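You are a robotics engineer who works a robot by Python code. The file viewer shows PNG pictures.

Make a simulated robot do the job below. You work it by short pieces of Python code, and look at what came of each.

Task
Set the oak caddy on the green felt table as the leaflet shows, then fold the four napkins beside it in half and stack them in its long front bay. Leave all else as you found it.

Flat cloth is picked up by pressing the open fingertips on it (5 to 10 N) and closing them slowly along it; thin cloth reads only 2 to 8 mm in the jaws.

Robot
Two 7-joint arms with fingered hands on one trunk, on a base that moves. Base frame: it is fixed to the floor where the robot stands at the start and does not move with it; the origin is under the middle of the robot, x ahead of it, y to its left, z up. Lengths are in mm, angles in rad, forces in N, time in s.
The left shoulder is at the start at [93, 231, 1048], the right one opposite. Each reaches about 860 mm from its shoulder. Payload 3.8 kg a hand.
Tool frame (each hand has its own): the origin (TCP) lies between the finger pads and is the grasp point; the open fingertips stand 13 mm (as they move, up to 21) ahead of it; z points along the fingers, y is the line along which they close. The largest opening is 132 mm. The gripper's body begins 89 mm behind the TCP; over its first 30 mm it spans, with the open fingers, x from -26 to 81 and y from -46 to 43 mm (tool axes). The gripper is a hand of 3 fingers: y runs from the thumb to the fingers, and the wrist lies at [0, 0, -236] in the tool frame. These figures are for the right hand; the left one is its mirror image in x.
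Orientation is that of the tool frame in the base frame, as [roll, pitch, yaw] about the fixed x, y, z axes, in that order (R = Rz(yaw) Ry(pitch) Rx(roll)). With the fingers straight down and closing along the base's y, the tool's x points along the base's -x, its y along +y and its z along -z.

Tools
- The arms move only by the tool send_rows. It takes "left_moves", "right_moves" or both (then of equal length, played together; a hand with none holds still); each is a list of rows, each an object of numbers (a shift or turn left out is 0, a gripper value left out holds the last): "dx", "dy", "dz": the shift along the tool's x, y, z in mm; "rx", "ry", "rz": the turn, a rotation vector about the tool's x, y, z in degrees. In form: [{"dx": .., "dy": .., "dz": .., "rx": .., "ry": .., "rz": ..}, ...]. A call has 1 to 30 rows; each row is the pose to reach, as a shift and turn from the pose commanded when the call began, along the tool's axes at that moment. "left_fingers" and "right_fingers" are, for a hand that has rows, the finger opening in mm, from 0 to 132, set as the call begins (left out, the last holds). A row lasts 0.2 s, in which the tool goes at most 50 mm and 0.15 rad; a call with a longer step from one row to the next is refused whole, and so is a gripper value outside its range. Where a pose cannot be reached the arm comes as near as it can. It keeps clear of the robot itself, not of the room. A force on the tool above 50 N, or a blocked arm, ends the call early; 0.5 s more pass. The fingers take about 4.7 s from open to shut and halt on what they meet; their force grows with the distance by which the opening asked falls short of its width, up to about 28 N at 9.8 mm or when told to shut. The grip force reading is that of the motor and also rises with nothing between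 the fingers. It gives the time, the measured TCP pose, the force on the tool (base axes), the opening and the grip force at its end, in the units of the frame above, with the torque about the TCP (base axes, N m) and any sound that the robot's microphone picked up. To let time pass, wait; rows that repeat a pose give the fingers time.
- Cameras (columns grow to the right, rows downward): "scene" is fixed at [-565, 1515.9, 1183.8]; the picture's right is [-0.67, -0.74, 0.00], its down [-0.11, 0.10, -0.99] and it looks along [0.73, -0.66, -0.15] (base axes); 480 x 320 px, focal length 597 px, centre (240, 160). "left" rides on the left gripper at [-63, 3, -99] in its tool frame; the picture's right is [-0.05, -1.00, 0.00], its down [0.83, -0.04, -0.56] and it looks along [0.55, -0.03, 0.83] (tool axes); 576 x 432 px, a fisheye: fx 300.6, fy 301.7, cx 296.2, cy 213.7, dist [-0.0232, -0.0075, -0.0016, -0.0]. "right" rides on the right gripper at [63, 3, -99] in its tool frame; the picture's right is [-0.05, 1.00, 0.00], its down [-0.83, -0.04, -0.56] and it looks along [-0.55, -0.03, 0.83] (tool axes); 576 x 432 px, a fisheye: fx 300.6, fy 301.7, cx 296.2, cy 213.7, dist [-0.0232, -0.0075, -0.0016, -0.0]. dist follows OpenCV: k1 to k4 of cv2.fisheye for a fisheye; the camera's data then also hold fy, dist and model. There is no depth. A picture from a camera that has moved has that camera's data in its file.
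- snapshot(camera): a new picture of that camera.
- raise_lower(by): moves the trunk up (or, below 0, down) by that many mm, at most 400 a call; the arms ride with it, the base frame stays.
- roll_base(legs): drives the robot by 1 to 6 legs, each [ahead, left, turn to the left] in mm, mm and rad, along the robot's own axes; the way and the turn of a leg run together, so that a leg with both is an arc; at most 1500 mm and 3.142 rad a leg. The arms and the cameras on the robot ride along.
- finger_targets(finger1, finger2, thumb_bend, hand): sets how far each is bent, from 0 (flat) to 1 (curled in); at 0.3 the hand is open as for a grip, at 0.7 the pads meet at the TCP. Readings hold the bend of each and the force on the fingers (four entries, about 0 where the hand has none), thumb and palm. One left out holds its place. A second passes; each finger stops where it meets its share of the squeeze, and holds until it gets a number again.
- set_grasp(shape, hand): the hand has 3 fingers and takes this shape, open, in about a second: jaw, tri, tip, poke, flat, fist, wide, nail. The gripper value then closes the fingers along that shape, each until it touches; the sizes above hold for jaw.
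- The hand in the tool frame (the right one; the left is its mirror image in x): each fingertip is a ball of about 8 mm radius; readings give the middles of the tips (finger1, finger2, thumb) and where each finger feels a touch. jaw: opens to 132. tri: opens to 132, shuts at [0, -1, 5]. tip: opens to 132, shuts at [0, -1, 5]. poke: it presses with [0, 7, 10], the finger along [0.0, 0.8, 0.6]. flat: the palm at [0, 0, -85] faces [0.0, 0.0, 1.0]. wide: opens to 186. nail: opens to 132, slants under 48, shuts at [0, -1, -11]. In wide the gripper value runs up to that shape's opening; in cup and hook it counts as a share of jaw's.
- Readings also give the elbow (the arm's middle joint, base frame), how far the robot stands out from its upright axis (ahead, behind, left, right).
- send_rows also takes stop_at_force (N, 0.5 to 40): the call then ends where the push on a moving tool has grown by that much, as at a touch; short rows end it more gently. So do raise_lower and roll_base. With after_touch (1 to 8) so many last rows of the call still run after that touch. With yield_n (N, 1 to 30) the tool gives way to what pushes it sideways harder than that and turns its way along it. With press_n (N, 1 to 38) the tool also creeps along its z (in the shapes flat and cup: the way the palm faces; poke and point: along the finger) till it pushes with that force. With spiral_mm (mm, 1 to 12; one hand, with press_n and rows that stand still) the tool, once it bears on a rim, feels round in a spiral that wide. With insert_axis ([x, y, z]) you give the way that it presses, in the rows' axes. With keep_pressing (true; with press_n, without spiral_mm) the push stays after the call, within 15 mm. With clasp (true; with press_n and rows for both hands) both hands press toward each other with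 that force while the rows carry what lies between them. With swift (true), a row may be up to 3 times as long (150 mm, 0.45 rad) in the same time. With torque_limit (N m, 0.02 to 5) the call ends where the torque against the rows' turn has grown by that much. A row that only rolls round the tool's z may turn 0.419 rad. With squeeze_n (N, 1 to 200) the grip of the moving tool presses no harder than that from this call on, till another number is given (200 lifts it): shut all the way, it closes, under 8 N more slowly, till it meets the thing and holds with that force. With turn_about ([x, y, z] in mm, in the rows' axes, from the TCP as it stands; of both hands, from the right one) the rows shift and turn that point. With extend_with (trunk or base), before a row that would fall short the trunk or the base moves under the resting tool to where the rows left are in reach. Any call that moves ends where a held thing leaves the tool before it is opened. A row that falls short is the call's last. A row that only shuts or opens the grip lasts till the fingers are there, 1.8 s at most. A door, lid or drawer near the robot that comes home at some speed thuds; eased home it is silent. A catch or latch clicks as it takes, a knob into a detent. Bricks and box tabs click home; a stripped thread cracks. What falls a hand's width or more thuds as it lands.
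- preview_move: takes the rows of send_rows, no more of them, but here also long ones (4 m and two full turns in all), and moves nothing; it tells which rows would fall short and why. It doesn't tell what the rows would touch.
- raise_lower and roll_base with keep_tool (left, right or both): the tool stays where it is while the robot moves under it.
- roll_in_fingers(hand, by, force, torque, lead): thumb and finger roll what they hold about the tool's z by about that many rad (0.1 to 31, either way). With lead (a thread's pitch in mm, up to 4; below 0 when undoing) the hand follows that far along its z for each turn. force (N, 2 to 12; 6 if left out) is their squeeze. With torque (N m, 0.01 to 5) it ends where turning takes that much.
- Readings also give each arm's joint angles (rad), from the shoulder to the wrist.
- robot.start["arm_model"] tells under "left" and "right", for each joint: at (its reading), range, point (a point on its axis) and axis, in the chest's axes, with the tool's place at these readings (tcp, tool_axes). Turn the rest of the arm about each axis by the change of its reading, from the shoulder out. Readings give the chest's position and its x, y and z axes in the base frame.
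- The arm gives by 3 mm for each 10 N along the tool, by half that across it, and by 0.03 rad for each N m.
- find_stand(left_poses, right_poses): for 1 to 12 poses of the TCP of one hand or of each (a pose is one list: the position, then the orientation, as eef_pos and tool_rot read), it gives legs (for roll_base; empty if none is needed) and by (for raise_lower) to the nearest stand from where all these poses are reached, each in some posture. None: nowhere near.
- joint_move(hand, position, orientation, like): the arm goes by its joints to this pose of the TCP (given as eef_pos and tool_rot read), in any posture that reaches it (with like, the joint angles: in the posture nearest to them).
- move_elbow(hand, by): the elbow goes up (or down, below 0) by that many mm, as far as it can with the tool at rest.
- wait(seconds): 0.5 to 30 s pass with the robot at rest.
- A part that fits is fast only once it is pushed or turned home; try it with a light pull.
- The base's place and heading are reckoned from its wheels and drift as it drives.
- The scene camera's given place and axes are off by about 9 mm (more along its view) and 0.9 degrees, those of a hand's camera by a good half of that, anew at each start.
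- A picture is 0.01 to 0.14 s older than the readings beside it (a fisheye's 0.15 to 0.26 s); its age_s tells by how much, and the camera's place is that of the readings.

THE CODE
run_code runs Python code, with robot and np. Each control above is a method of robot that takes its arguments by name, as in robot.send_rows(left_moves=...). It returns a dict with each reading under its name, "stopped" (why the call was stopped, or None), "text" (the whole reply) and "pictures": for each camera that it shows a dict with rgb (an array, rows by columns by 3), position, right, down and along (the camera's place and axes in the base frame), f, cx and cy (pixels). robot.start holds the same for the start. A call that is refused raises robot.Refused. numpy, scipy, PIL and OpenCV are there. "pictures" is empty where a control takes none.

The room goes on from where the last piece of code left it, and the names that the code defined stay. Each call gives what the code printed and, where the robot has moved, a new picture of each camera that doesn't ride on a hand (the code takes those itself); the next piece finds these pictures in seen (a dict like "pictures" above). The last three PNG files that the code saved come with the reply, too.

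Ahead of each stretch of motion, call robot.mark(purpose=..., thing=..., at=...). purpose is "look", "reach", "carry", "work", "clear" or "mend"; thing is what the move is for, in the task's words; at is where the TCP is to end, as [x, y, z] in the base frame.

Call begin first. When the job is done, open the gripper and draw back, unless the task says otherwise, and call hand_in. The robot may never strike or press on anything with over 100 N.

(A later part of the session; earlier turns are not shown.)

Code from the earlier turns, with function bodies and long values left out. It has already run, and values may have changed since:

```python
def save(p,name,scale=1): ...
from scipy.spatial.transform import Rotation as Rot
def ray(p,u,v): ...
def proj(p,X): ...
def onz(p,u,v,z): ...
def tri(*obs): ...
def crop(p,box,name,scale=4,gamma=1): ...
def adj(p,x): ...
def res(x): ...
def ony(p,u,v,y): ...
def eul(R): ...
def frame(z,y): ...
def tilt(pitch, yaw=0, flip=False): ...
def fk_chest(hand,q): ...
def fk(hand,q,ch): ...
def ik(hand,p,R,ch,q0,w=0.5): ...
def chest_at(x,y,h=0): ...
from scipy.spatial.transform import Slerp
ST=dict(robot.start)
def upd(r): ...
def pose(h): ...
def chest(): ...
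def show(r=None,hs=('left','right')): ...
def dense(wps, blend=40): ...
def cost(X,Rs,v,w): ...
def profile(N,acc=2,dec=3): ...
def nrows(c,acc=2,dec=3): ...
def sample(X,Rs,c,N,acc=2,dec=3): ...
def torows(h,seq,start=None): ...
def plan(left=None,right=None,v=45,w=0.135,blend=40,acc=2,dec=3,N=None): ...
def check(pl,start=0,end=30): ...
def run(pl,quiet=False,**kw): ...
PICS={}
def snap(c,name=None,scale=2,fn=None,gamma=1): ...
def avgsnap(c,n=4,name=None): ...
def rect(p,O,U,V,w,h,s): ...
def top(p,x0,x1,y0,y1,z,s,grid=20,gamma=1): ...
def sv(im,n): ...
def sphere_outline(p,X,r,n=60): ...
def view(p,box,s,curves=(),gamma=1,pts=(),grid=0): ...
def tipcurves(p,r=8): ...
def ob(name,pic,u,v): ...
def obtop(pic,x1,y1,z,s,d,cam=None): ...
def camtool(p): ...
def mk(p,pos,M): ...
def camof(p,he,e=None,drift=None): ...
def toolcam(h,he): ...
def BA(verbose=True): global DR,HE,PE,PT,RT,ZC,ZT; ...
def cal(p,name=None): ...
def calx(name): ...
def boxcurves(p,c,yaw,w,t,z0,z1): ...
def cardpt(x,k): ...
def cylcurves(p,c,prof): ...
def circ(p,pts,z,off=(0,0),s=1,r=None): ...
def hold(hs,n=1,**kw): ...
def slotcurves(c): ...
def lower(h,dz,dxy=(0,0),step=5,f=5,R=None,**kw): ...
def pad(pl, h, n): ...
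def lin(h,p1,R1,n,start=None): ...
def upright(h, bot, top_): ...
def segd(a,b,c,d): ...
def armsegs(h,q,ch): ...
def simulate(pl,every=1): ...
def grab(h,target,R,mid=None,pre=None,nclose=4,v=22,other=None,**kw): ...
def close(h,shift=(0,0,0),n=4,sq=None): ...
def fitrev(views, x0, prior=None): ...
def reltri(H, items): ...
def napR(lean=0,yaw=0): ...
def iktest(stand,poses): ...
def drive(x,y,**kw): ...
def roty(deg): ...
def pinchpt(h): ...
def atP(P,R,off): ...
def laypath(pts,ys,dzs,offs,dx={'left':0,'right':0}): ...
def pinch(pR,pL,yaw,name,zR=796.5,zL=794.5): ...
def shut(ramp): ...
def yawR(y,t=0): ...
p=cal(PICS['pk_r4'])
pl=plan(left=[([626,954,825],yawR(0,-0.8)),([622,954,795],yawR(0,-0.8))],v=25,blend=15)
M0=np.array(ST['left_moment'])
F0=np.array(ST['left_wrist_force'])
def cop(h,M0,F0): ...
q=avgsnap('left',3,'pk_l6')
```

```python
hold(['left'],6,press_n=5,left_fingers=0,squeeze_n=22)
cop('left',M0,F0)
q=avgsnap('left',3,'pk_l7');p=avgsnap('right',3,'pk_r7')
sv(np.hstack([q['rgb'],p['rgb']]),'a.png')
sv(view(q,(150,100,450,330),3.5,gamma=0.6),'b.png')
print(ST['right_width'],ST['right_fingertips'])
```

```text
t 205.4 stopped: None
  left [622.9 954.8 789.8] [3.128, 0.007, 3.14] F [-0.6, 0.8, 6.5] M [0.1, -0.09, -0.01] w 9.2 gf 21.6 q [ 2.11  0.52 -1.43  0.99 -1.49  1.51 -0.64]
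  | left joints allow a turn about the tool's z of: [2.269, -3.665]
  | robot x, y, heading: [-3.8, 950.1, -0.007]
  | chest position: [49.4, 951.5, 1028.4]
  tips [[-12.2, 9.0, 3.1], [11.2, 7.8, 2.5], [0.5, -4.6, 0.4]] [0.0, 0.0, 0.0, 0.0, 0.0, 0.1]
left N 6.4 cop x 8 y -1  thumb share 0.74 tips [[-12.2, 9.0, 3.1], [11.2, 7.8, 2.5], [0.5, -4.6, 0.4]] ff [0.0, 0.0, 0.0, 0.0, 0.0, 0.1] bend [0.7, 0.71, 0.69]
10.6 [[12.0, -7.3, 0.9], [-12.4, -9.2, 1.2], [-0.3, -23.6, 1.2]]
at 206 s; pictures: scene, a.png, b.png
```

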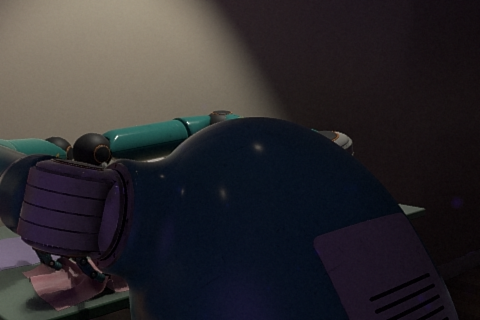

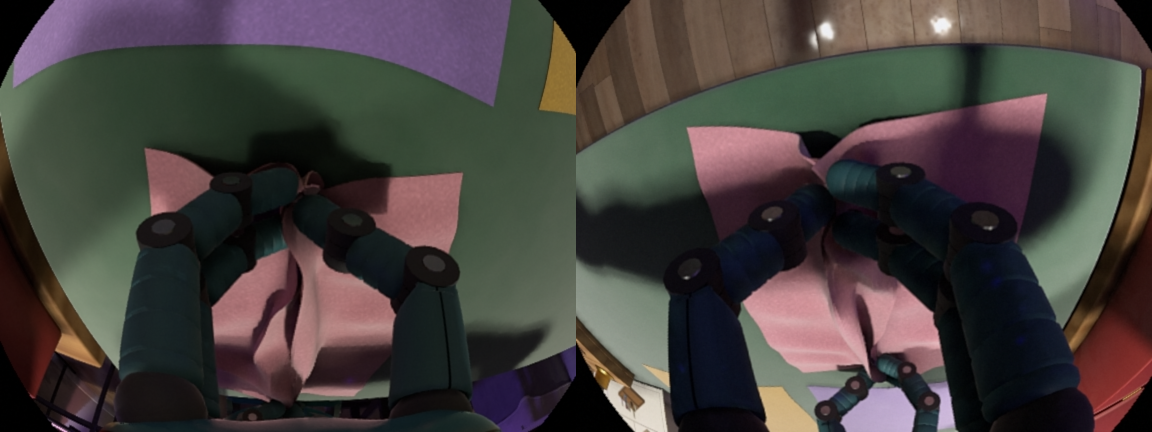

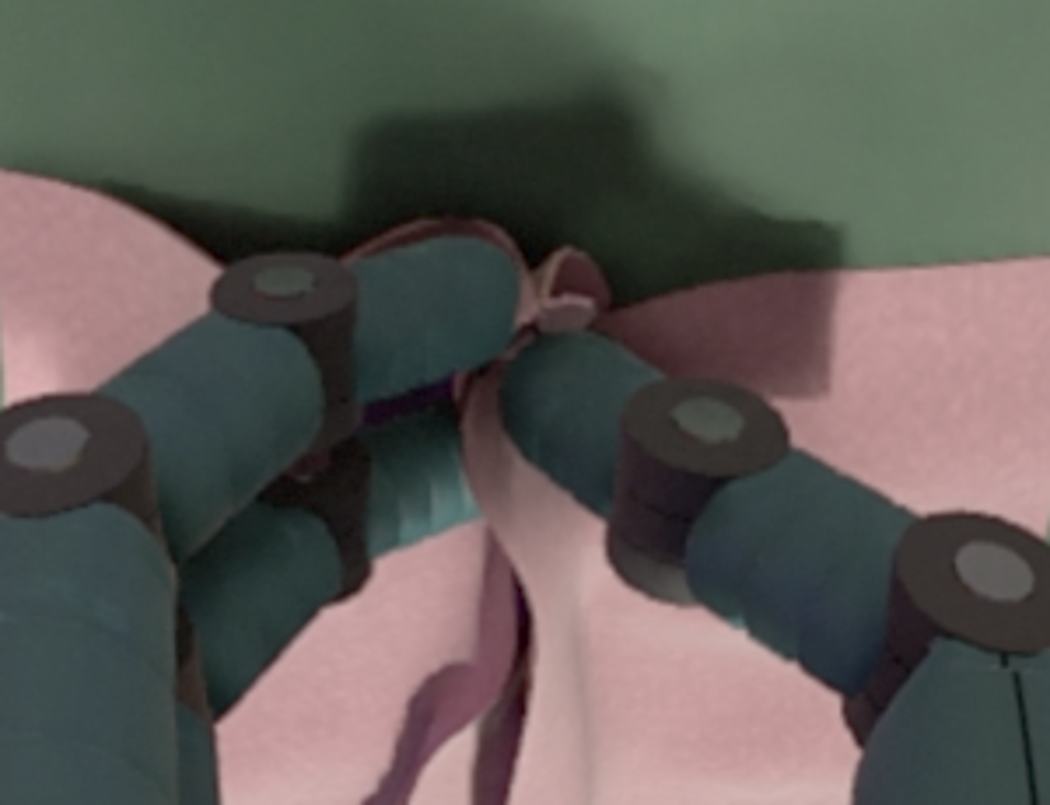

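```python
offs={h:pinchpt(h) for h in('left','right')}
P={h:pose(h)[0]+pose(h)[1]@offs[h] for h in offs}
print(offs,P,np.linalg.norm(P['left']-P['right']))
def helix(c1,z1,L1,n=12,a0=0.25):
    c0=(P['left']+P['right'])/2;d=P['left']-P['right'];L0=np.hypot(d[0],d[1]);th0=np.degrees(np.arctan2(d[1],d[0]))
    W={'left':[],'right':[]}
    R0={h:pose(h)[1] for h in W}
    for i in range(1,n+1):
        s=i/n
        kz=np.sin(min(1,s/0.6)*np.pi/2)
        u=np.clip((s-a0)/(1-a0),0,1);kr=u*u*(3-2*u)*0.5+u*0.5
        th=np.radians(th0+(90-th0)*kr);c=c0[:2]+(np.array(c1)-c0[:2])*kr;L=L0+(L1-L0)*kz
        for h,sg in(('left',1),('right',-1)):
            Rz=Rot.from_euler('z',np.radians(90*kr)).as_matrix()
            Rb=Slerp([0,1],Rot.from_matrix([R0[h],tilt(0,0)]))(kz).as_matrix()
            z=P[h][2]+(z1+(-1.5 if h=='left' else 0)-P[h][2])*kz
            W[h].append(atP([c[0]+sg*L/2*np.cos(th),c[1]+sg*L/2*np.sin(th),z],Rz@Rb,offs[h]))
    return W
W=helix((545,950),930,192)
pl=plan(left=W['left'],right=W['right'],v=24,w=0.11,blend=5)
simulate(pl,2);check(pl)
for a,b in zip(pl['left'],pl['right']): print('%.0f'%np.linalg.norm(a[0]+a[1]@offs['left']-b[0]-b[1]@offs['right']),end=' ')
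```

```text
{'left': array([0. , 1.9, 2. ]), 'right': array([  0.  , -15.93,   2.  ])} {'left': array([622.92, 956.73, 787.83]), 'right': array([438.06, 954.79, 811.71])} 186.39919110991335
0 gap 126  l [623. 955. 798.] e0 elb[ 421. 1173. 1049.] q[ 2.1  0.5 -1.4  1.  -1.5  1.5 -0.6] r [439. 971. 822.] e0 elb[ 413.  667. 1071.] q[ 2.1  0.7 -1.4  1.8  1.7 -1.5  0.1]
2 gap 126  l [624. 955. 836.] e0 elb[ 419. 1172. 1069.] q[ 2.2  0.5 -1.4  1.  -1.4  1.6 -0.7] r [438. 971. 860.] e0 elb[ 411.  669. 1092.] q[ 2.2  0.7 -1.3  1.8  1.7 -1.6  0.1]
4 gap 132  l [625. 958. 882.] e0 elb[ 416. 1169. 1092.] q[ 2.2  0.5 -1.4  0.9 -1.4  1.6 -0.6] r [436. 963. 899.] e0 elb[ 406.  665. 1111.] q[ 2.2  0.8 -1.3  1.8  1.8 -1.6 -0.1]
6 gap 156  l [625. 977. 911.] e0 elb[ 414. 1184. 1108.] q[ 2.3  0.6 -1.4  1.  -1.4  1.7 -0.5] r [437. 943. 918.] e0 elb[ 401.  648. 1116.] q[ 2.3  0.8 -1.2  1.8  1.8 -1.7 -0.3]
8 gap 176  l [621. 995. 925.] e0 elb[ 411. 1203. 1116.] q[ 2.3  0.7 -1.4  1.  -1.4  1.7 -0.2] r [443. 924. 928.] e0 elb[ 397.  632. 1116.] q[ 2.2  0.9 -1.2  1.8  1.8 -1.7 -0.5]
10 gap 189  l [ 613. 1012.  930.] e0 elb[ 408. 1225. 1121.] q[ 2.3  0.7 -1.4  1.1 -1.3  1.7  0. ] r [453. 905. 932.] e0 elb[ 394.  617. 1112.] q[ 2.2  0.9 -1.2  1.8  1.8 -1.7 -0.8]
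12 gap 192  l [ 601. 1025.  930.] e0 elb[ 403. 1246. 1124.] q[ 2.3  0.8 -1.4  1.2 -1.3  1.7  0.2] r [466. 888. 932.] e0 elb[ 391.  605. 1107.] q[ 2.2  0.9 -1.2  1.8  1.8 -1.8 -1.1]
14 gap 192  l [ 586. 1036.  930.] e0 elb[ 398. 1265. 1127.] q[ 2.3  0.9 -1.4  1.3 -1.3  1.7  0.5] r [483. 873. 932.] e0 elb[ 389.  597. 1102.] q[ 2.2  1.  -1.1  1.8  1.8 -1.8 -1.3]
16 gap 192  l [ 569. 1043.  930.] e0 elb[ 392. 1281. 1131.] q[ 2.3  0.9 -1.4  1.4 -1.3  1.7  0.8] r [503. 862. 932.] e0 elb[ 389.  595. 1098.] q[ 2.1  1.  -1.1  1.7  1.8 -1.8 -1.6]
18 gap 193  l [ 554. 1046.  930.] e0 elb[ 387. 1292. 1136.] q[ 2.3  1.  -1.4  1.5 -1.3  1.6  1. ] r [521. 856. 932.] e0 elb[ 390.  597. 1096.] q[ 2.1  0.9 -1.1  1.6  1.8 -1.8 -1.9]
20 gap 193  l [ 547. 1046.  930.] e0 elb[ 385. 1296. 1137.] q[ 2.3  1.  -1.4  1.5 -1.3  1.6  1.1] r [529. 854. 932.] e0 elb[ 391.  599. 1095.] q[ 2.1  0.9 -1.1  1.6  1.7 -1.8 -2. ]
rows 21 preview: every row is in reach
left fingertips at the last pose, as now bent (base frame): [[538.0, 1058.0, 925.0], [539.0, 1034.0, 925.0], [552.0, 1046.0, 928.0]]
right fingertips at the last pose, as now bent (base frame): [[537.0, 843.0, 931.0], [538.0, 867.0, 931.0], [553.0, 855.0, 930.0]]
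187 188 189 190 190 190 191 190 191 191 191 191 191 191 191 191 192 192 192 192 192
at 206 s; pictures: scene
```

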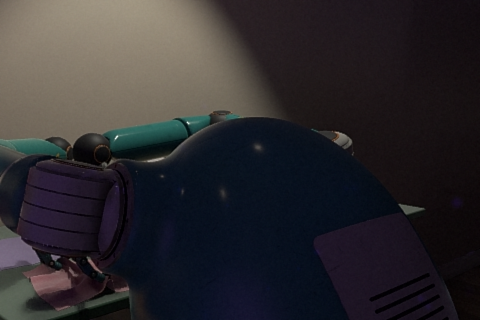

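```python
robot.mark(purpose='work',thing='pink napkin: lift by its midline so that it folds in half',at=[537,855,932])
W=helix((545,950),930,189)
pl=plan(left=W['left'],right=W['right'],v=24,w=0.11,blend=5)
run(pl)
for h in('left','right'):print(ST[h+'_fingertips'],ST[h+'_finger forces'])
q=avgsnap('left',3,'pk_l8');p=avgsnap('right',3,'pk_r8');s=avgsnap('scene',3,'pk_s8')
sv(np.hstack([q['rgb'],p['rgb']]),'a.png')
sv(view(s,(0,160,200,320),5,gamma=0.7),'b.png')
```

```text
t 210.1 stopped: None
  left [ 546.9 1043.9  928. ] [3.141, 0.002, -1.573] F [-0.5, -0.7, 0.1] M [0.09, -0.09, -0.01] w 4.8 gf 21.4 q [ 2.32  0.96 -1.42  1.54 -1.27  1.64  1.09]
  right [529.  855.4 932. ] [-3.138, -0.002, -1.569] F [-0.4, 0.6, 0.1] M [-0.04, -0.06, 0.01] w 10.6 gf 21.9 q [ 2.14  0.94 -1.11  1.61  1.74 -1.81 -1.96]
  | left joints allow a turn about the tool's z of: [4.014, -1.92]
  | right joints allow a turn about the tool's z of: [5.061, -1.047]
  | robot x, y, heading: [-3.8, 950.1, -0.007]
  | chest position: [50.0, 951.4, 1027.5]
[[-12.2, 7.4, 4.0], [12.0, 7.6, 3.6], [-0.1, -5.2, 0.6]] [0.1, 0.0, 0.1, 0.0, 0.0, 0.0]
[[12.8, -9.0, 1.4], [-12.4, -9.2, 1.2], [-0.3, -23.6, 1.2]] [0.0, 0.0, 0.1, 0.0, 0.0, 0.0]
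at 212 s; pictures: scene, a.png, b.png
```

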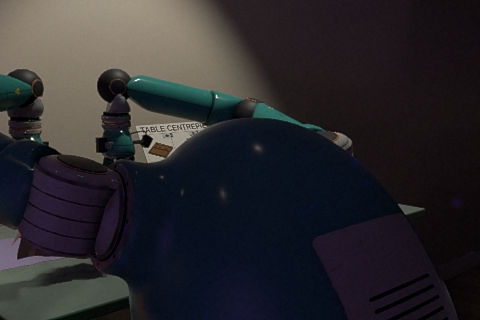

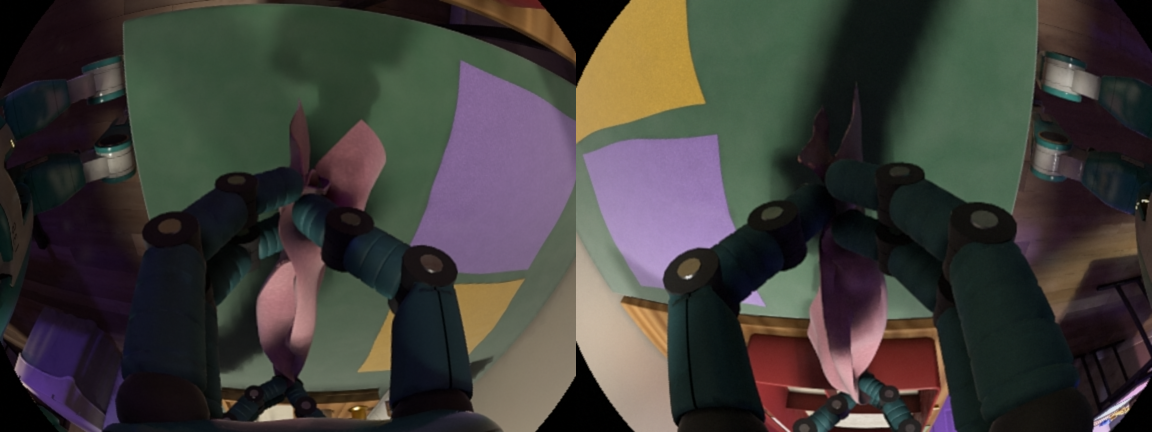

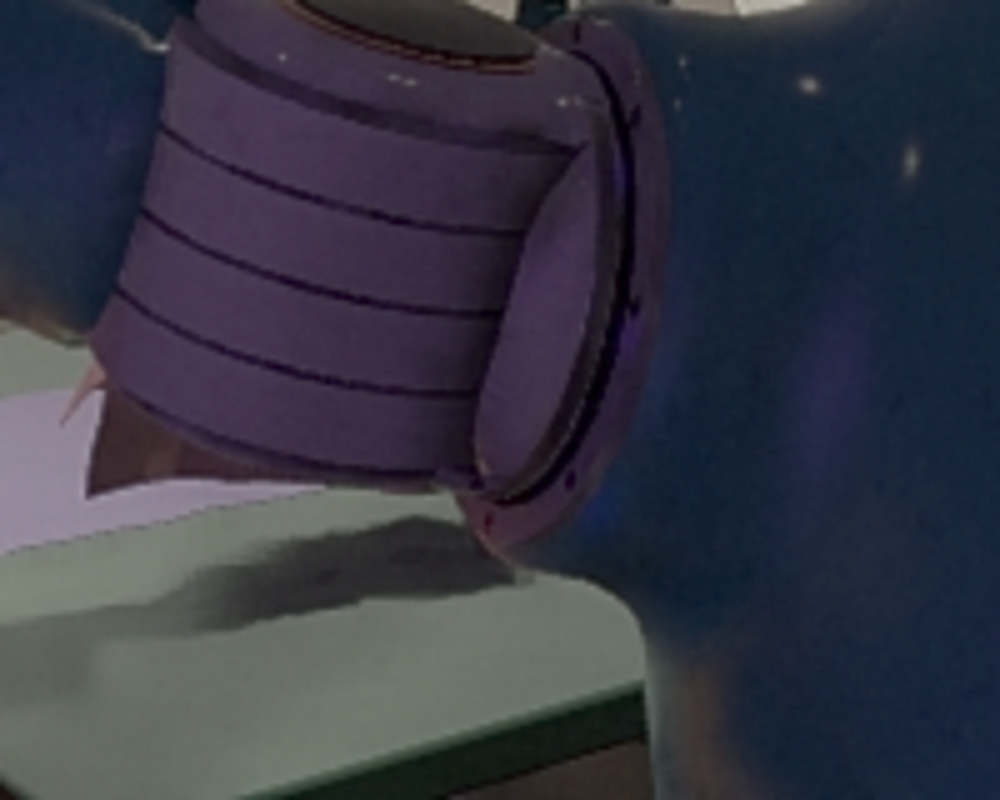

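```python
robot.mark(purpose='carry',thing='pink napkin to the front bay',at=[533,226,932])
drive(0,321)
q=avgsnap('left',4,'pk_l9');p=avgsnap('right',4,'pk_r9');s=avgsnap('scene',4,'pk_s9')
sv(np.hstack([q['rgb'],p['rgb']]),'a.png')
sv(view(s,(80,120,330,300),5,gamma=0.7),'b.png')
sv(np.hstack([top(cal(q),400,700,300,560,797,2.5,grid=20,gamma=0.8),top(cal(p),400,700,100,360,797,2.5,grid=20,gamma=0.8)]),'c.png')
```

```text
t 218.9 stopped: None
  left [551.  414.7 928.1] [3.141, 0.002, -1.573] F [-0.6, -0.3, -0.2] M [0.02, -0.11, -0.02] w 4.6 gf 21.9 q [ 2.31  0.96 -1.42  1.53 -1.27  1.64  1.09]
  right [533.1 226.2 932.2] [-3.138, -0.002, -1.569] F [-0.4, 0.6, 0.1] M [-0.06, -0.06, 0.01] w 10.6 gf 22.2 q [ 2.14  0.94 -1.11  1.61  1.74 -1.81 -1.96]
  | robot x, y, heading: [5.9, 320.1, -0.003]
  | chest position: [54.0, 321.1, 1027.3]
at 222 s; pictures: scene, a.png, b.png, c.png
```

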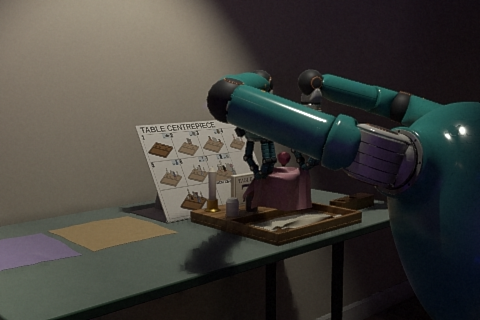

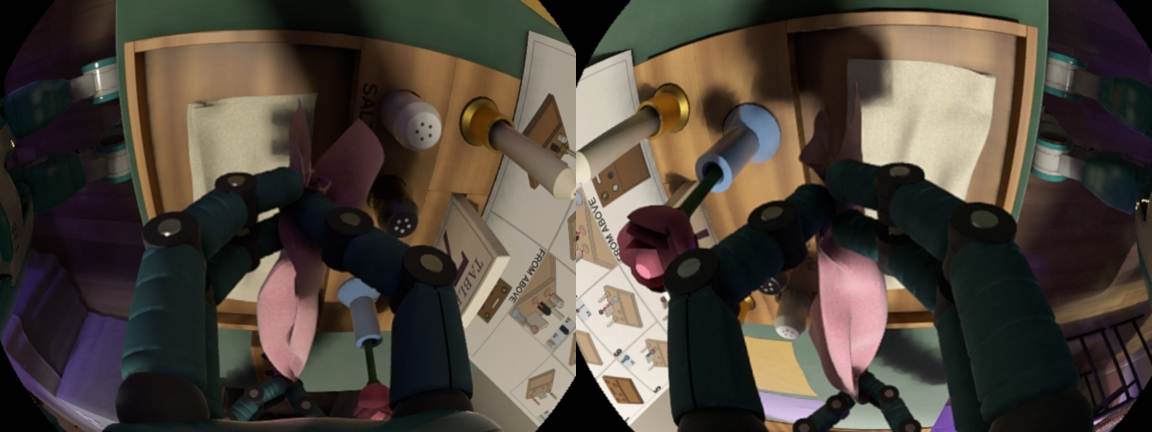

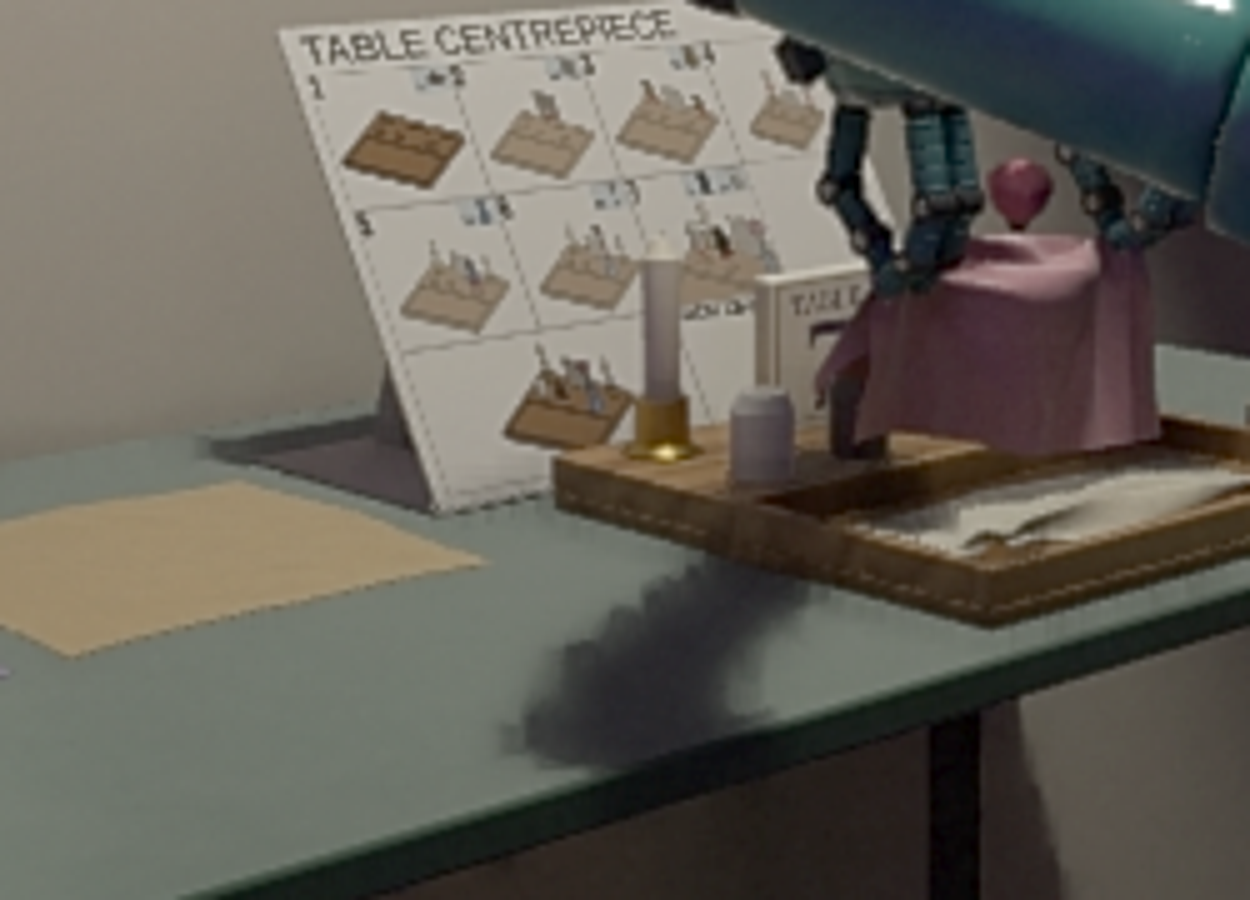

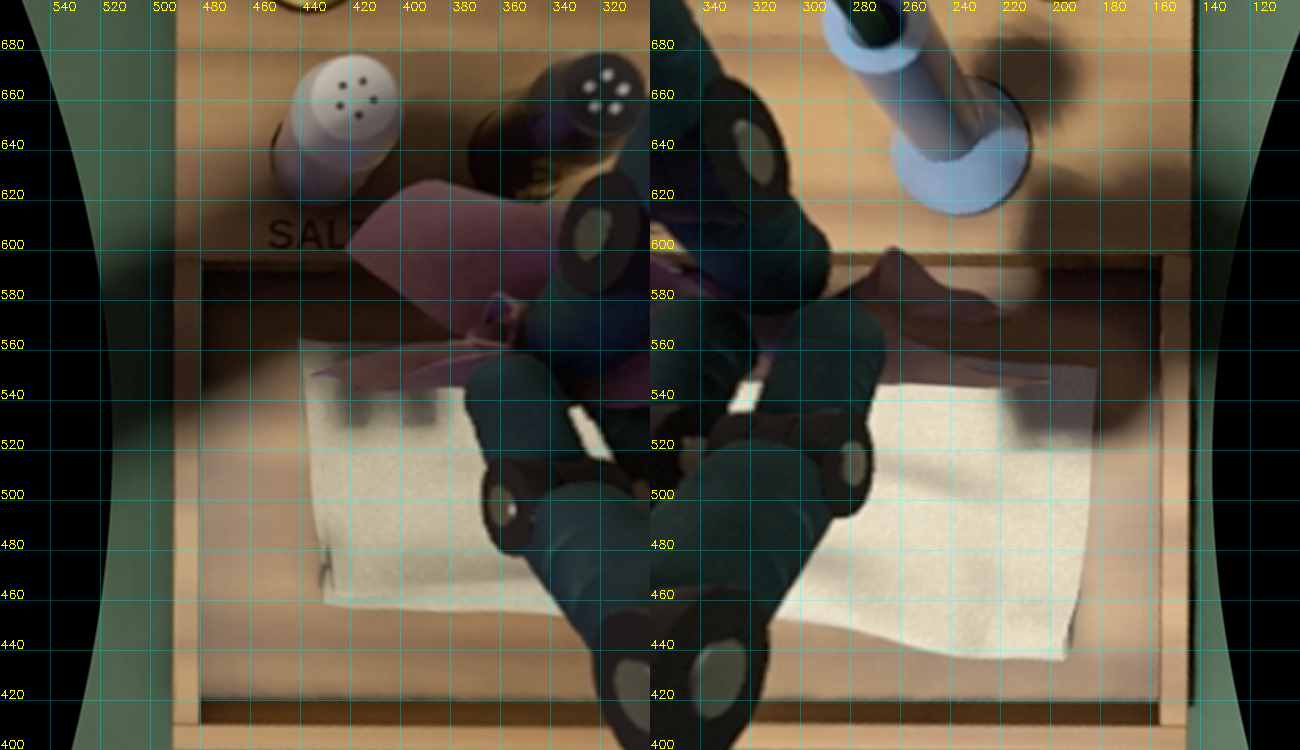

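```python
q=cal(PICS['pk_l9']);p=cal(PICS['pk_r9']);s=camof(PICS['pk_s9'],HE['scene'],None,DR)
print('near leaf L',tri((q,301,98),(s,251,208)))
print('far leaf L',tri((q,360,120),(s,243.6,202)))
print('near leaf R',tri((p,281,80),(s,312,207.4)))
print('salt top',tri((q,426,130),(s,232.4,199.5)))
for z in (820,830,840,850,860,870): print(z,onz(p,246,108,z).round(),onz(p,281,80,z).round(),onz(q,301,98,z).round(),onz(q,360,120,z).round())
print('rose',tri((p,657-576,243),(s,284,158)))
sv(view(PICS['pk_r9'],(190,60,370,432),3,gamma=0.55),'a.png');sv(view(PICS['pk_l9'],(220,80,420,432),3,gamma=0.55),'b.png')
```

```text
near leaf L (array([552.41, 447.81, 845.64]), [2.9, 2.9])
far leaf L (array([590.08, 438.74, 854.36]), [3.5, 3.5])
near leaf R (array([550.44, 200.44, 808.44]), [5.8, 5.8])
salt top (array([637.32, 436.99, 853.16]), [3.5, 3.5])
820 [571. 214. 820.] [545. 195. 820.] [551. 440. 820.] [596. 427. 820.]
830 [570. 211. 830.] [544. 194. 830.] [551. 442. 830.] [594. 430. 830.]
840 [568. 209. 840.] [544. 192. 840.] [551. 444. 840.] [591. 432. 840.]
850 [566. 207. 850.] [543. 190. 850.] [550. 446. 850.] [589. 435. 850.]
860 [564. 204. 860.] [542. 189. 860.] [550. 448. 860.] [586. 438. 860.]
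870 [562. 202. 870.] [542. 187. 870.] [550. 450. 870.] [584. 440. 870.]
rose (array([637.38, 235.03, 947.62]), [2.5, 2.5])
at 222 s; pictures: a.png, b.png
```

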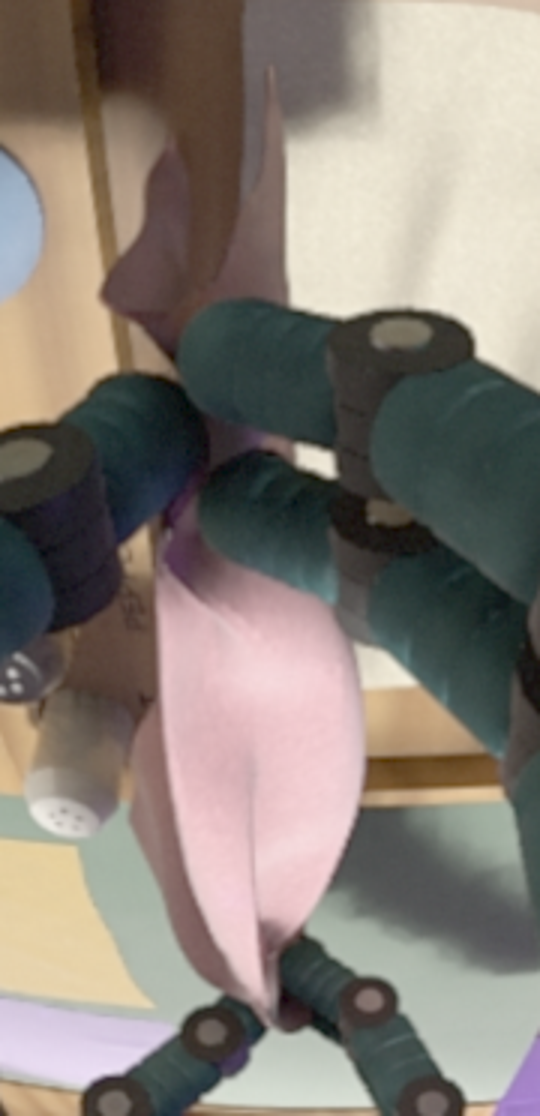

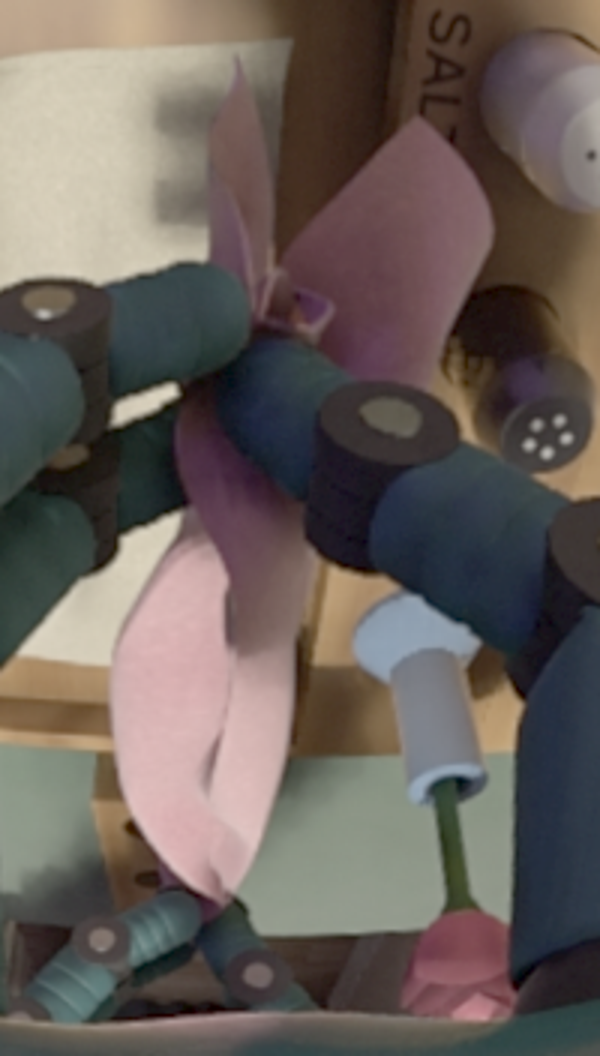

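```python
offs={h:pinchpt(h) for h in('left','right')};print(offs)
def lp(h,pts): return [atP([x,y,z],napR(l),offs[h]) for x,y,z,l in pts]
robot.mark(purpose='carry',thing='pink napkin: lay it on the white one in the front bay',at=[450,216,814])
pl=plan(right=lp('right',[(557,217,917,12),(528,216,884,14)]),left=lp('left',[(552,413,914,2),(547,413,882,6)]),v=14,blend=10)
run(pl)
q=avgsnap('left',3,'pk_l10');p=avgsnap('right',3,'pk_r10');s=avgsnap('scene',3,'pk_s10')
sv(np.hstack([q['rgb'],p['rgb']]),'a.png')
sv(view(s,(200,140,380,260),6,gamma=0.7),'b.png')
```

```text
{'left': array([0.  , 1.15, 2.  ]), 'right': array([  0.  , -16.35,   2.  ])}
t 224.2 stopped: None
  left [548.5 411.4 883.3] [-3.035, 0.002, -1.568] F [-1.1, -2.7, 0.0] M [0.09, -0.13, 0.0] w 4.6 gf 21.9 q [ 2.25  1.   -1.44  1.71 -1.41  1.51  1.21]
  right [512.  215.9 882.2] [-2.901, 0.002, -1.567] F [-0.3, 2.4, 0.2] M [0.0, -0.08, 0.04] w 10.6 gf 21.6 q [ 2.02  1.06 -1.13  2.    1.5  -1.65 -1.75]
  | left joints allow a turn about the tool's z of: [4.189, -1.745]
  | right joints allow a turn about the tool's z of: [4.712, -1.222]
  | robot x, y, heading: [5.9, 319.9, -0.003]
  | chest position: [54.3, 320.7, 1027.3]
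at 227 s; pictures: scene, a.png, b.png
```

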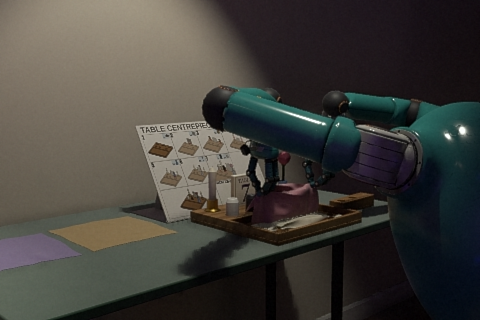

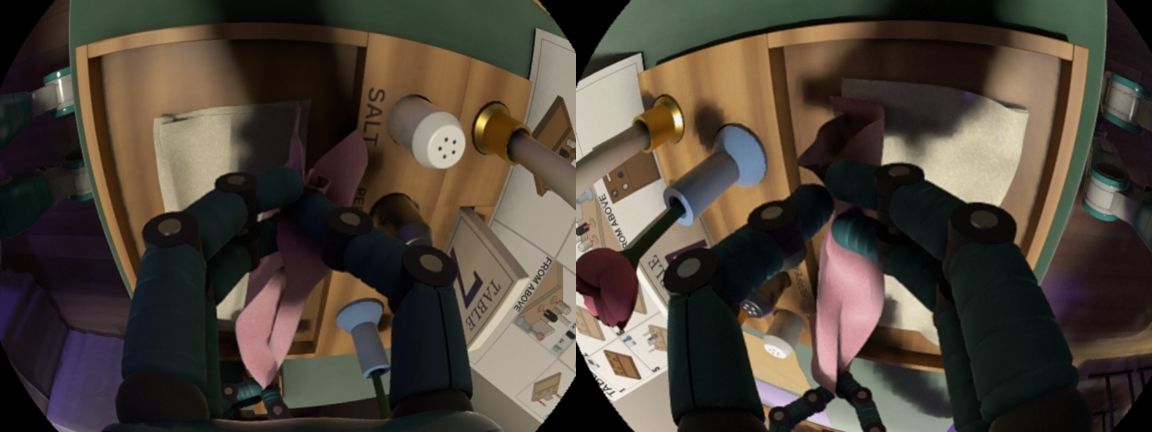

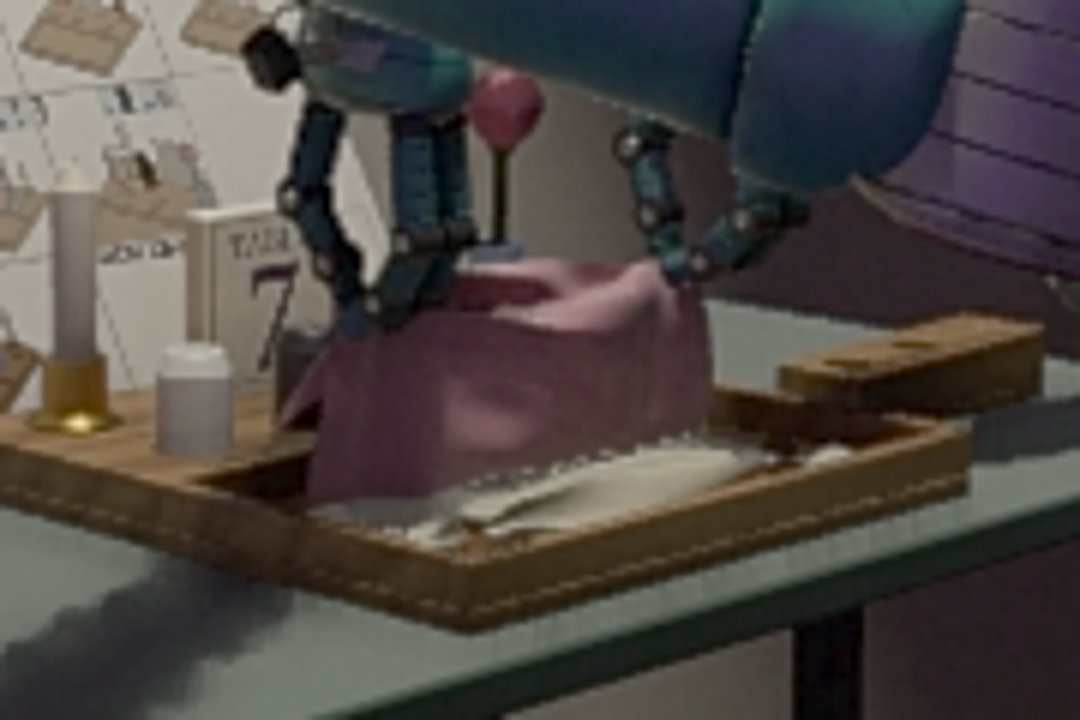

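```python
pl=plan(right=lp('right',[(494,216.5,846,14),(463,217,813,12)]),left=lp('left',[(508,413,846,10),(474,412.5,812,12)]),v=13,blend=10)
run(pl)
q=avgsnap('left',3,'pk_l11');p=avgsnap('right',3,'pk_r11');s=avgsnap('scene',3,'pk_s11')
sv(np.hstack([q['rgb'],p['rgb']]),'a.png')
sv(view(s,(200,140,380,260),6,gamma=0.7),'b.png')
sv(np.hstack([top(cal(q),400,640,300,500,802,3,grid=20,gamma=0.7),top(cal(p),400,640,140,340,802,3,grid=20,gamma=0.7)]),'c.png')
```

```text
t 232.6 stopped: None
  left [473.8 413.5 815.5] [-2.934, -0.005, -1.572] F [-0.2, -2.9, 0.3] M [0.08, -0.01, -0.01] w 4.6 gf 21.8 q [ 2.18  1.07 -1.52  2.13 -1.65  1.36  1.56]
  right [447.  217.3 812. ] [-2.922, -0.002, -1.571] F [-0.3, 3.2, 1.7] M [-0.03, -0.05, 0.05] w 10.6 gf 22.5 q [ 1.91  1.06 -1.2   2.24  1.39 -1.59 -1.53]
  | left joints allow a turn about the tool's z of: [4.538, -1.396]
  | right joints allow a turn about the tool's z of: [4.538, -1.396]
  | robot x, y, heading: [5.9, 319.9, -0.003]
  | chest position: [54.3, 320.8, 1027.3]
at 235 s; pictures: scene, a.png, b.png, c.png
```

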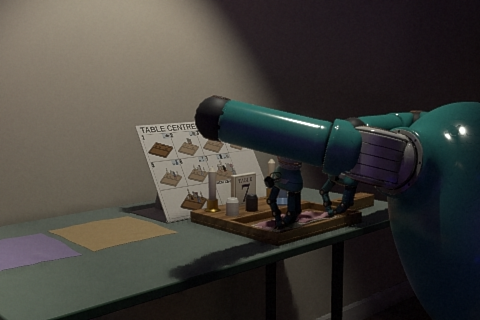

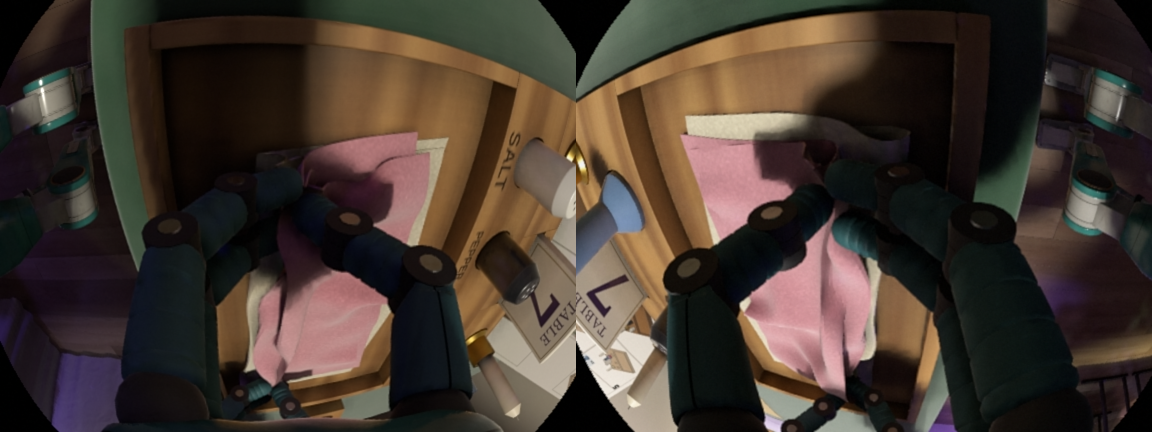

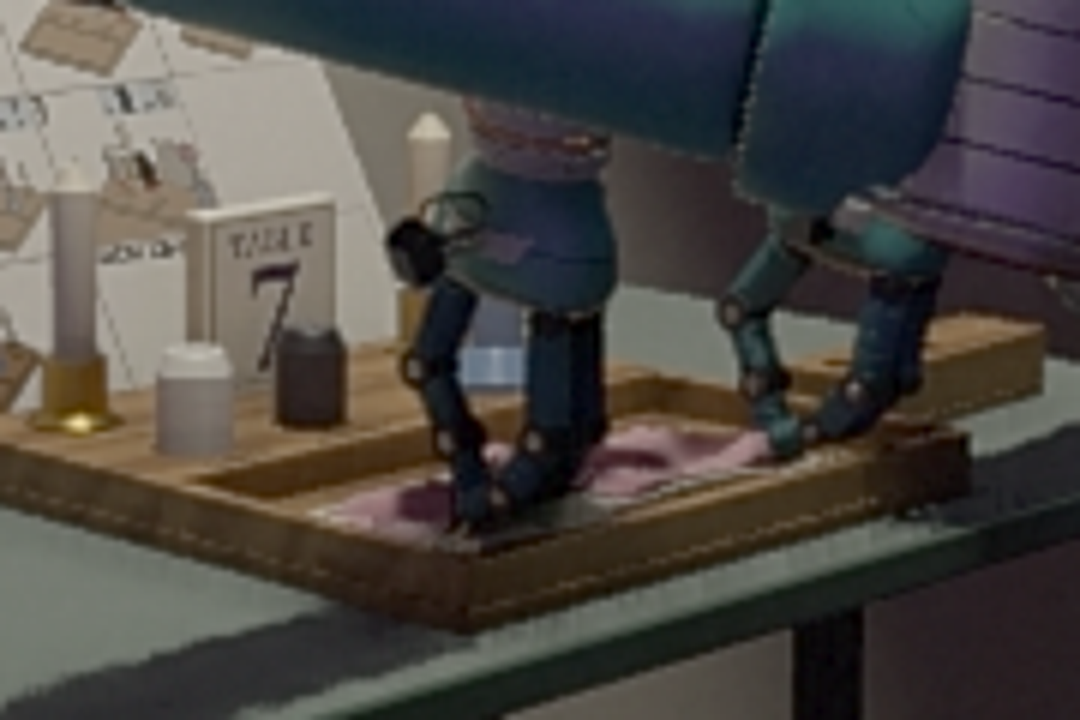

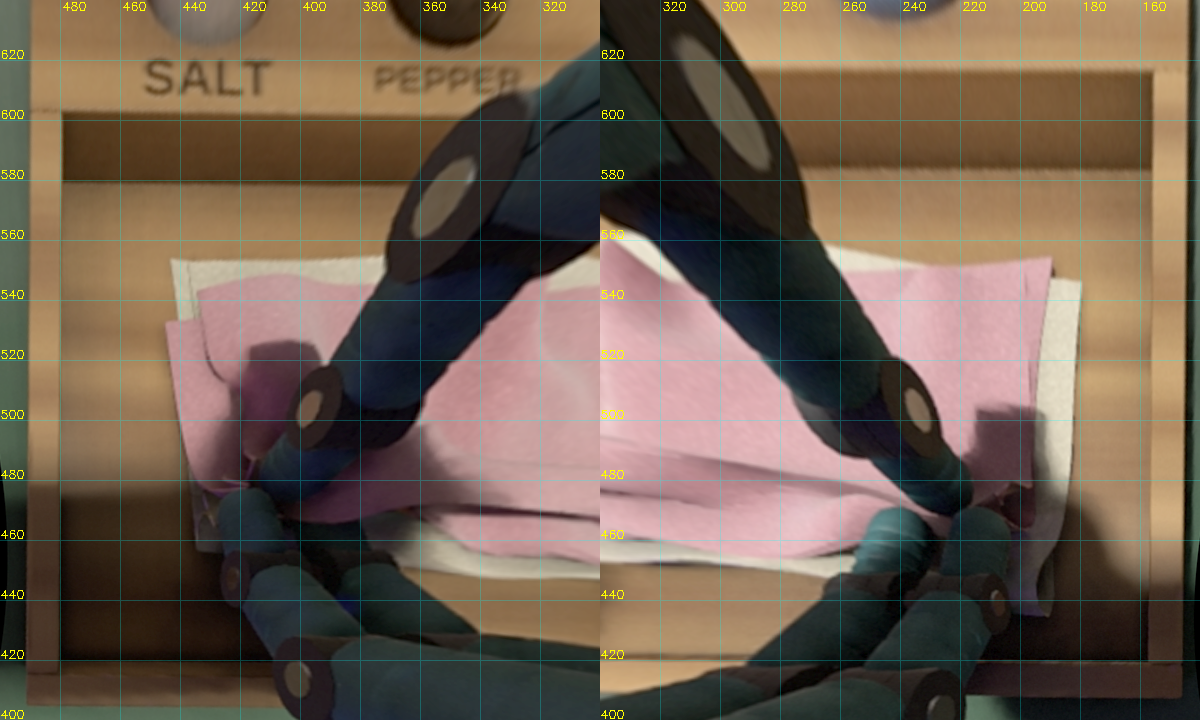

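```python
robot.mark(purpose='clear',thing='pink napkin: let go of the fold',at=[453,218,823])
pl={'right':lp('right',[(464,218,815,10),(466,218,817,7),(468,218,819,4),(469,218,821,2),(469,218,822,2),(469,218,823,2),(469,218,824,2)]),
    'left':lp('left',[(473,411.5,814,10),(470,411.5,816,7),(467,411.5,818,4),(464,411.5,819,2),(461,411.5,820,2),(459,411.5,821,2),(459,411.5,822,2)])}
run(pl,right_fingers=26,left_fingers=36)
for h in('left','right'):print(ST[h+'_fingertips'],ST[h+'_finger forces'])
q=avgsnap('left',3,'pk_l12');p=avgsnap('right',3,'pk_r12');s=avgsnap('scene',3,'pk_s12')
sv(np.hstack([q['rgb'],p['rgb']]),'a.png')
sv(view(s,(200,140,380,260),6,gamma=0.7),'b.png')
sv(np.hstack([top(cal(q),400,640,300,500,802,3,grid=20,gamma=0.6),top(cal(p),400,640,140,340,802,3,grid=20,gamma=0.6)]),'c.png')
```

```text
t 237.0 stopped: None
  right [452.2 217.9 824.2] [-3.112, 0.005, -1.573] F [-0.4, 0.1, 0.0] M [-0.02, -0.06, -0.01] w 25.7 gf 0.0 q [ 1.92  1.04 -1.16  2.06  1.6  -1.62 -1.69]
  left [460.2 411.2 823.9] [-3.107, 0.002, -1.571] F [-0.5, -0.4, 0.1] M [0.08, -0.09, 0.0] w 37.0 gf 0.0 q [ 2.18  1.05 -1.48  2.03 -1.45  1.42  1.44]
  | left joints allow a turn about the tool's z of: [4.363, -1.571]
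  | right joints allow a turn about the tool's z of: [4.712, -1.222]
  | robot x, y, heading: [5.9, 319.9, -0.003]
  | chest position: [54.3, 320.7, 1027.3]
[[-12.2, 26.9, 4.9], [11.9, 26.4, 5.3], [0.6, -26.4, 4.1]] [0.0, 0.1, 0.1, 0.0, 0.0, 0.0]
[[12.1, 21.4, 5.0], [-12.0, 21.5, 5.0], [-0.4, -22.5, 4.3]] [0.0, 0.0, 0.1, 0.1, 0.1, 0.1]
at 237 s; pictures: scene, a.png, b.png, c.png
```

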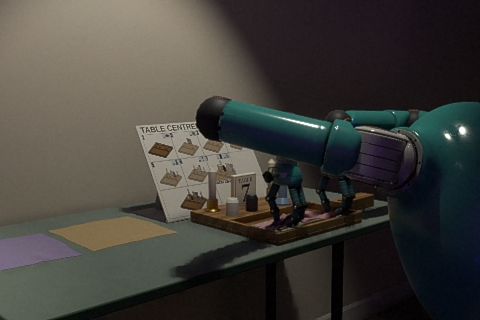

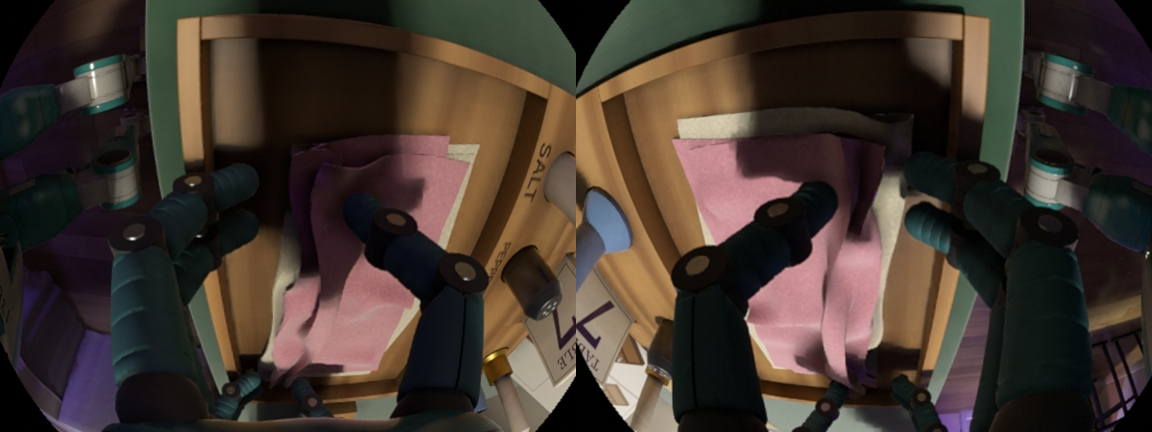

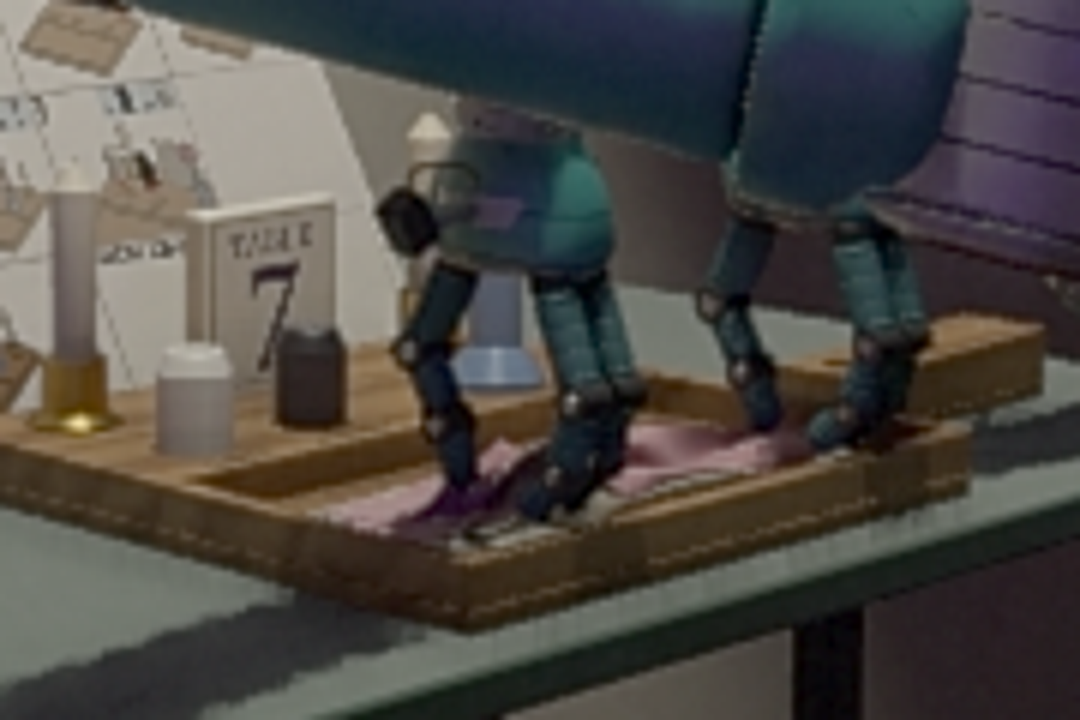

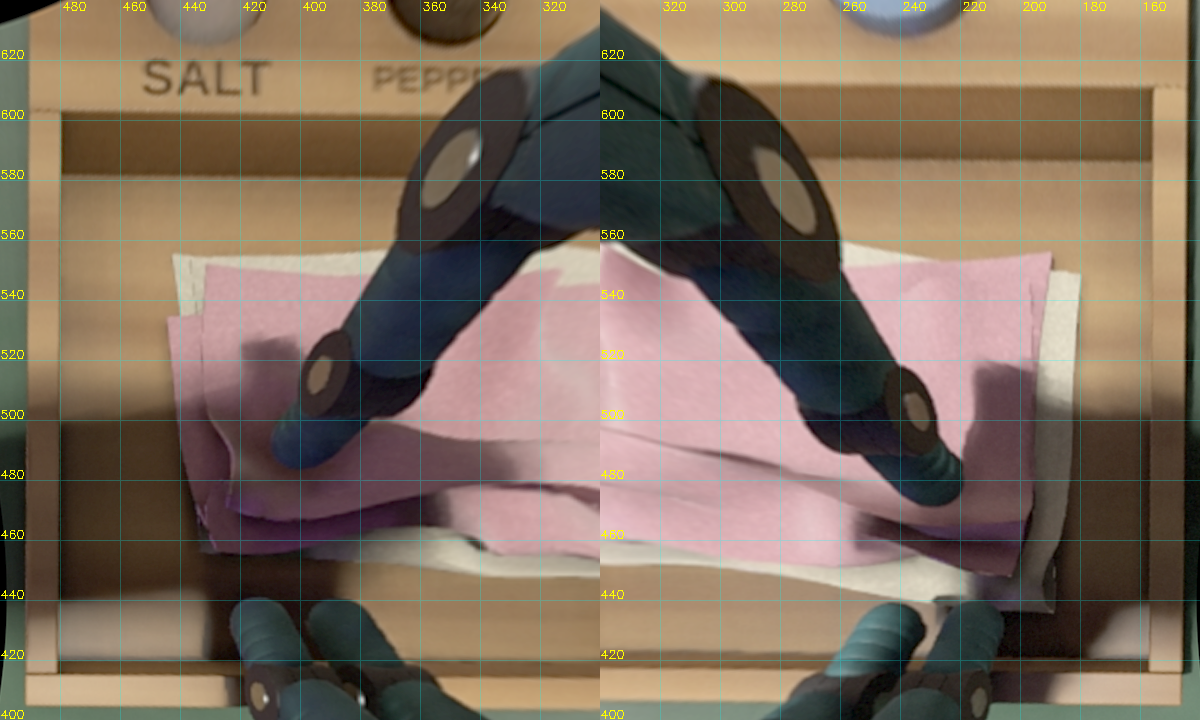

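```python
q=avgsnap('left',8,'pk_l12');p=avgsnap('right',8,'pk_r12');s=avgsnap('scene',8,'pk_s12')
sv(view(q,(230,110,490,400),3.6,gamma=0.5),'a.png');sv(view(p,(80,90,350,400),3.4,gamma=0.5),'b.png');sv(view(s,(245,195,350,245),12,gamma=0.6),'c.png')
```

```text
at 237 s; pictures: a.png, b.png, c.png
```

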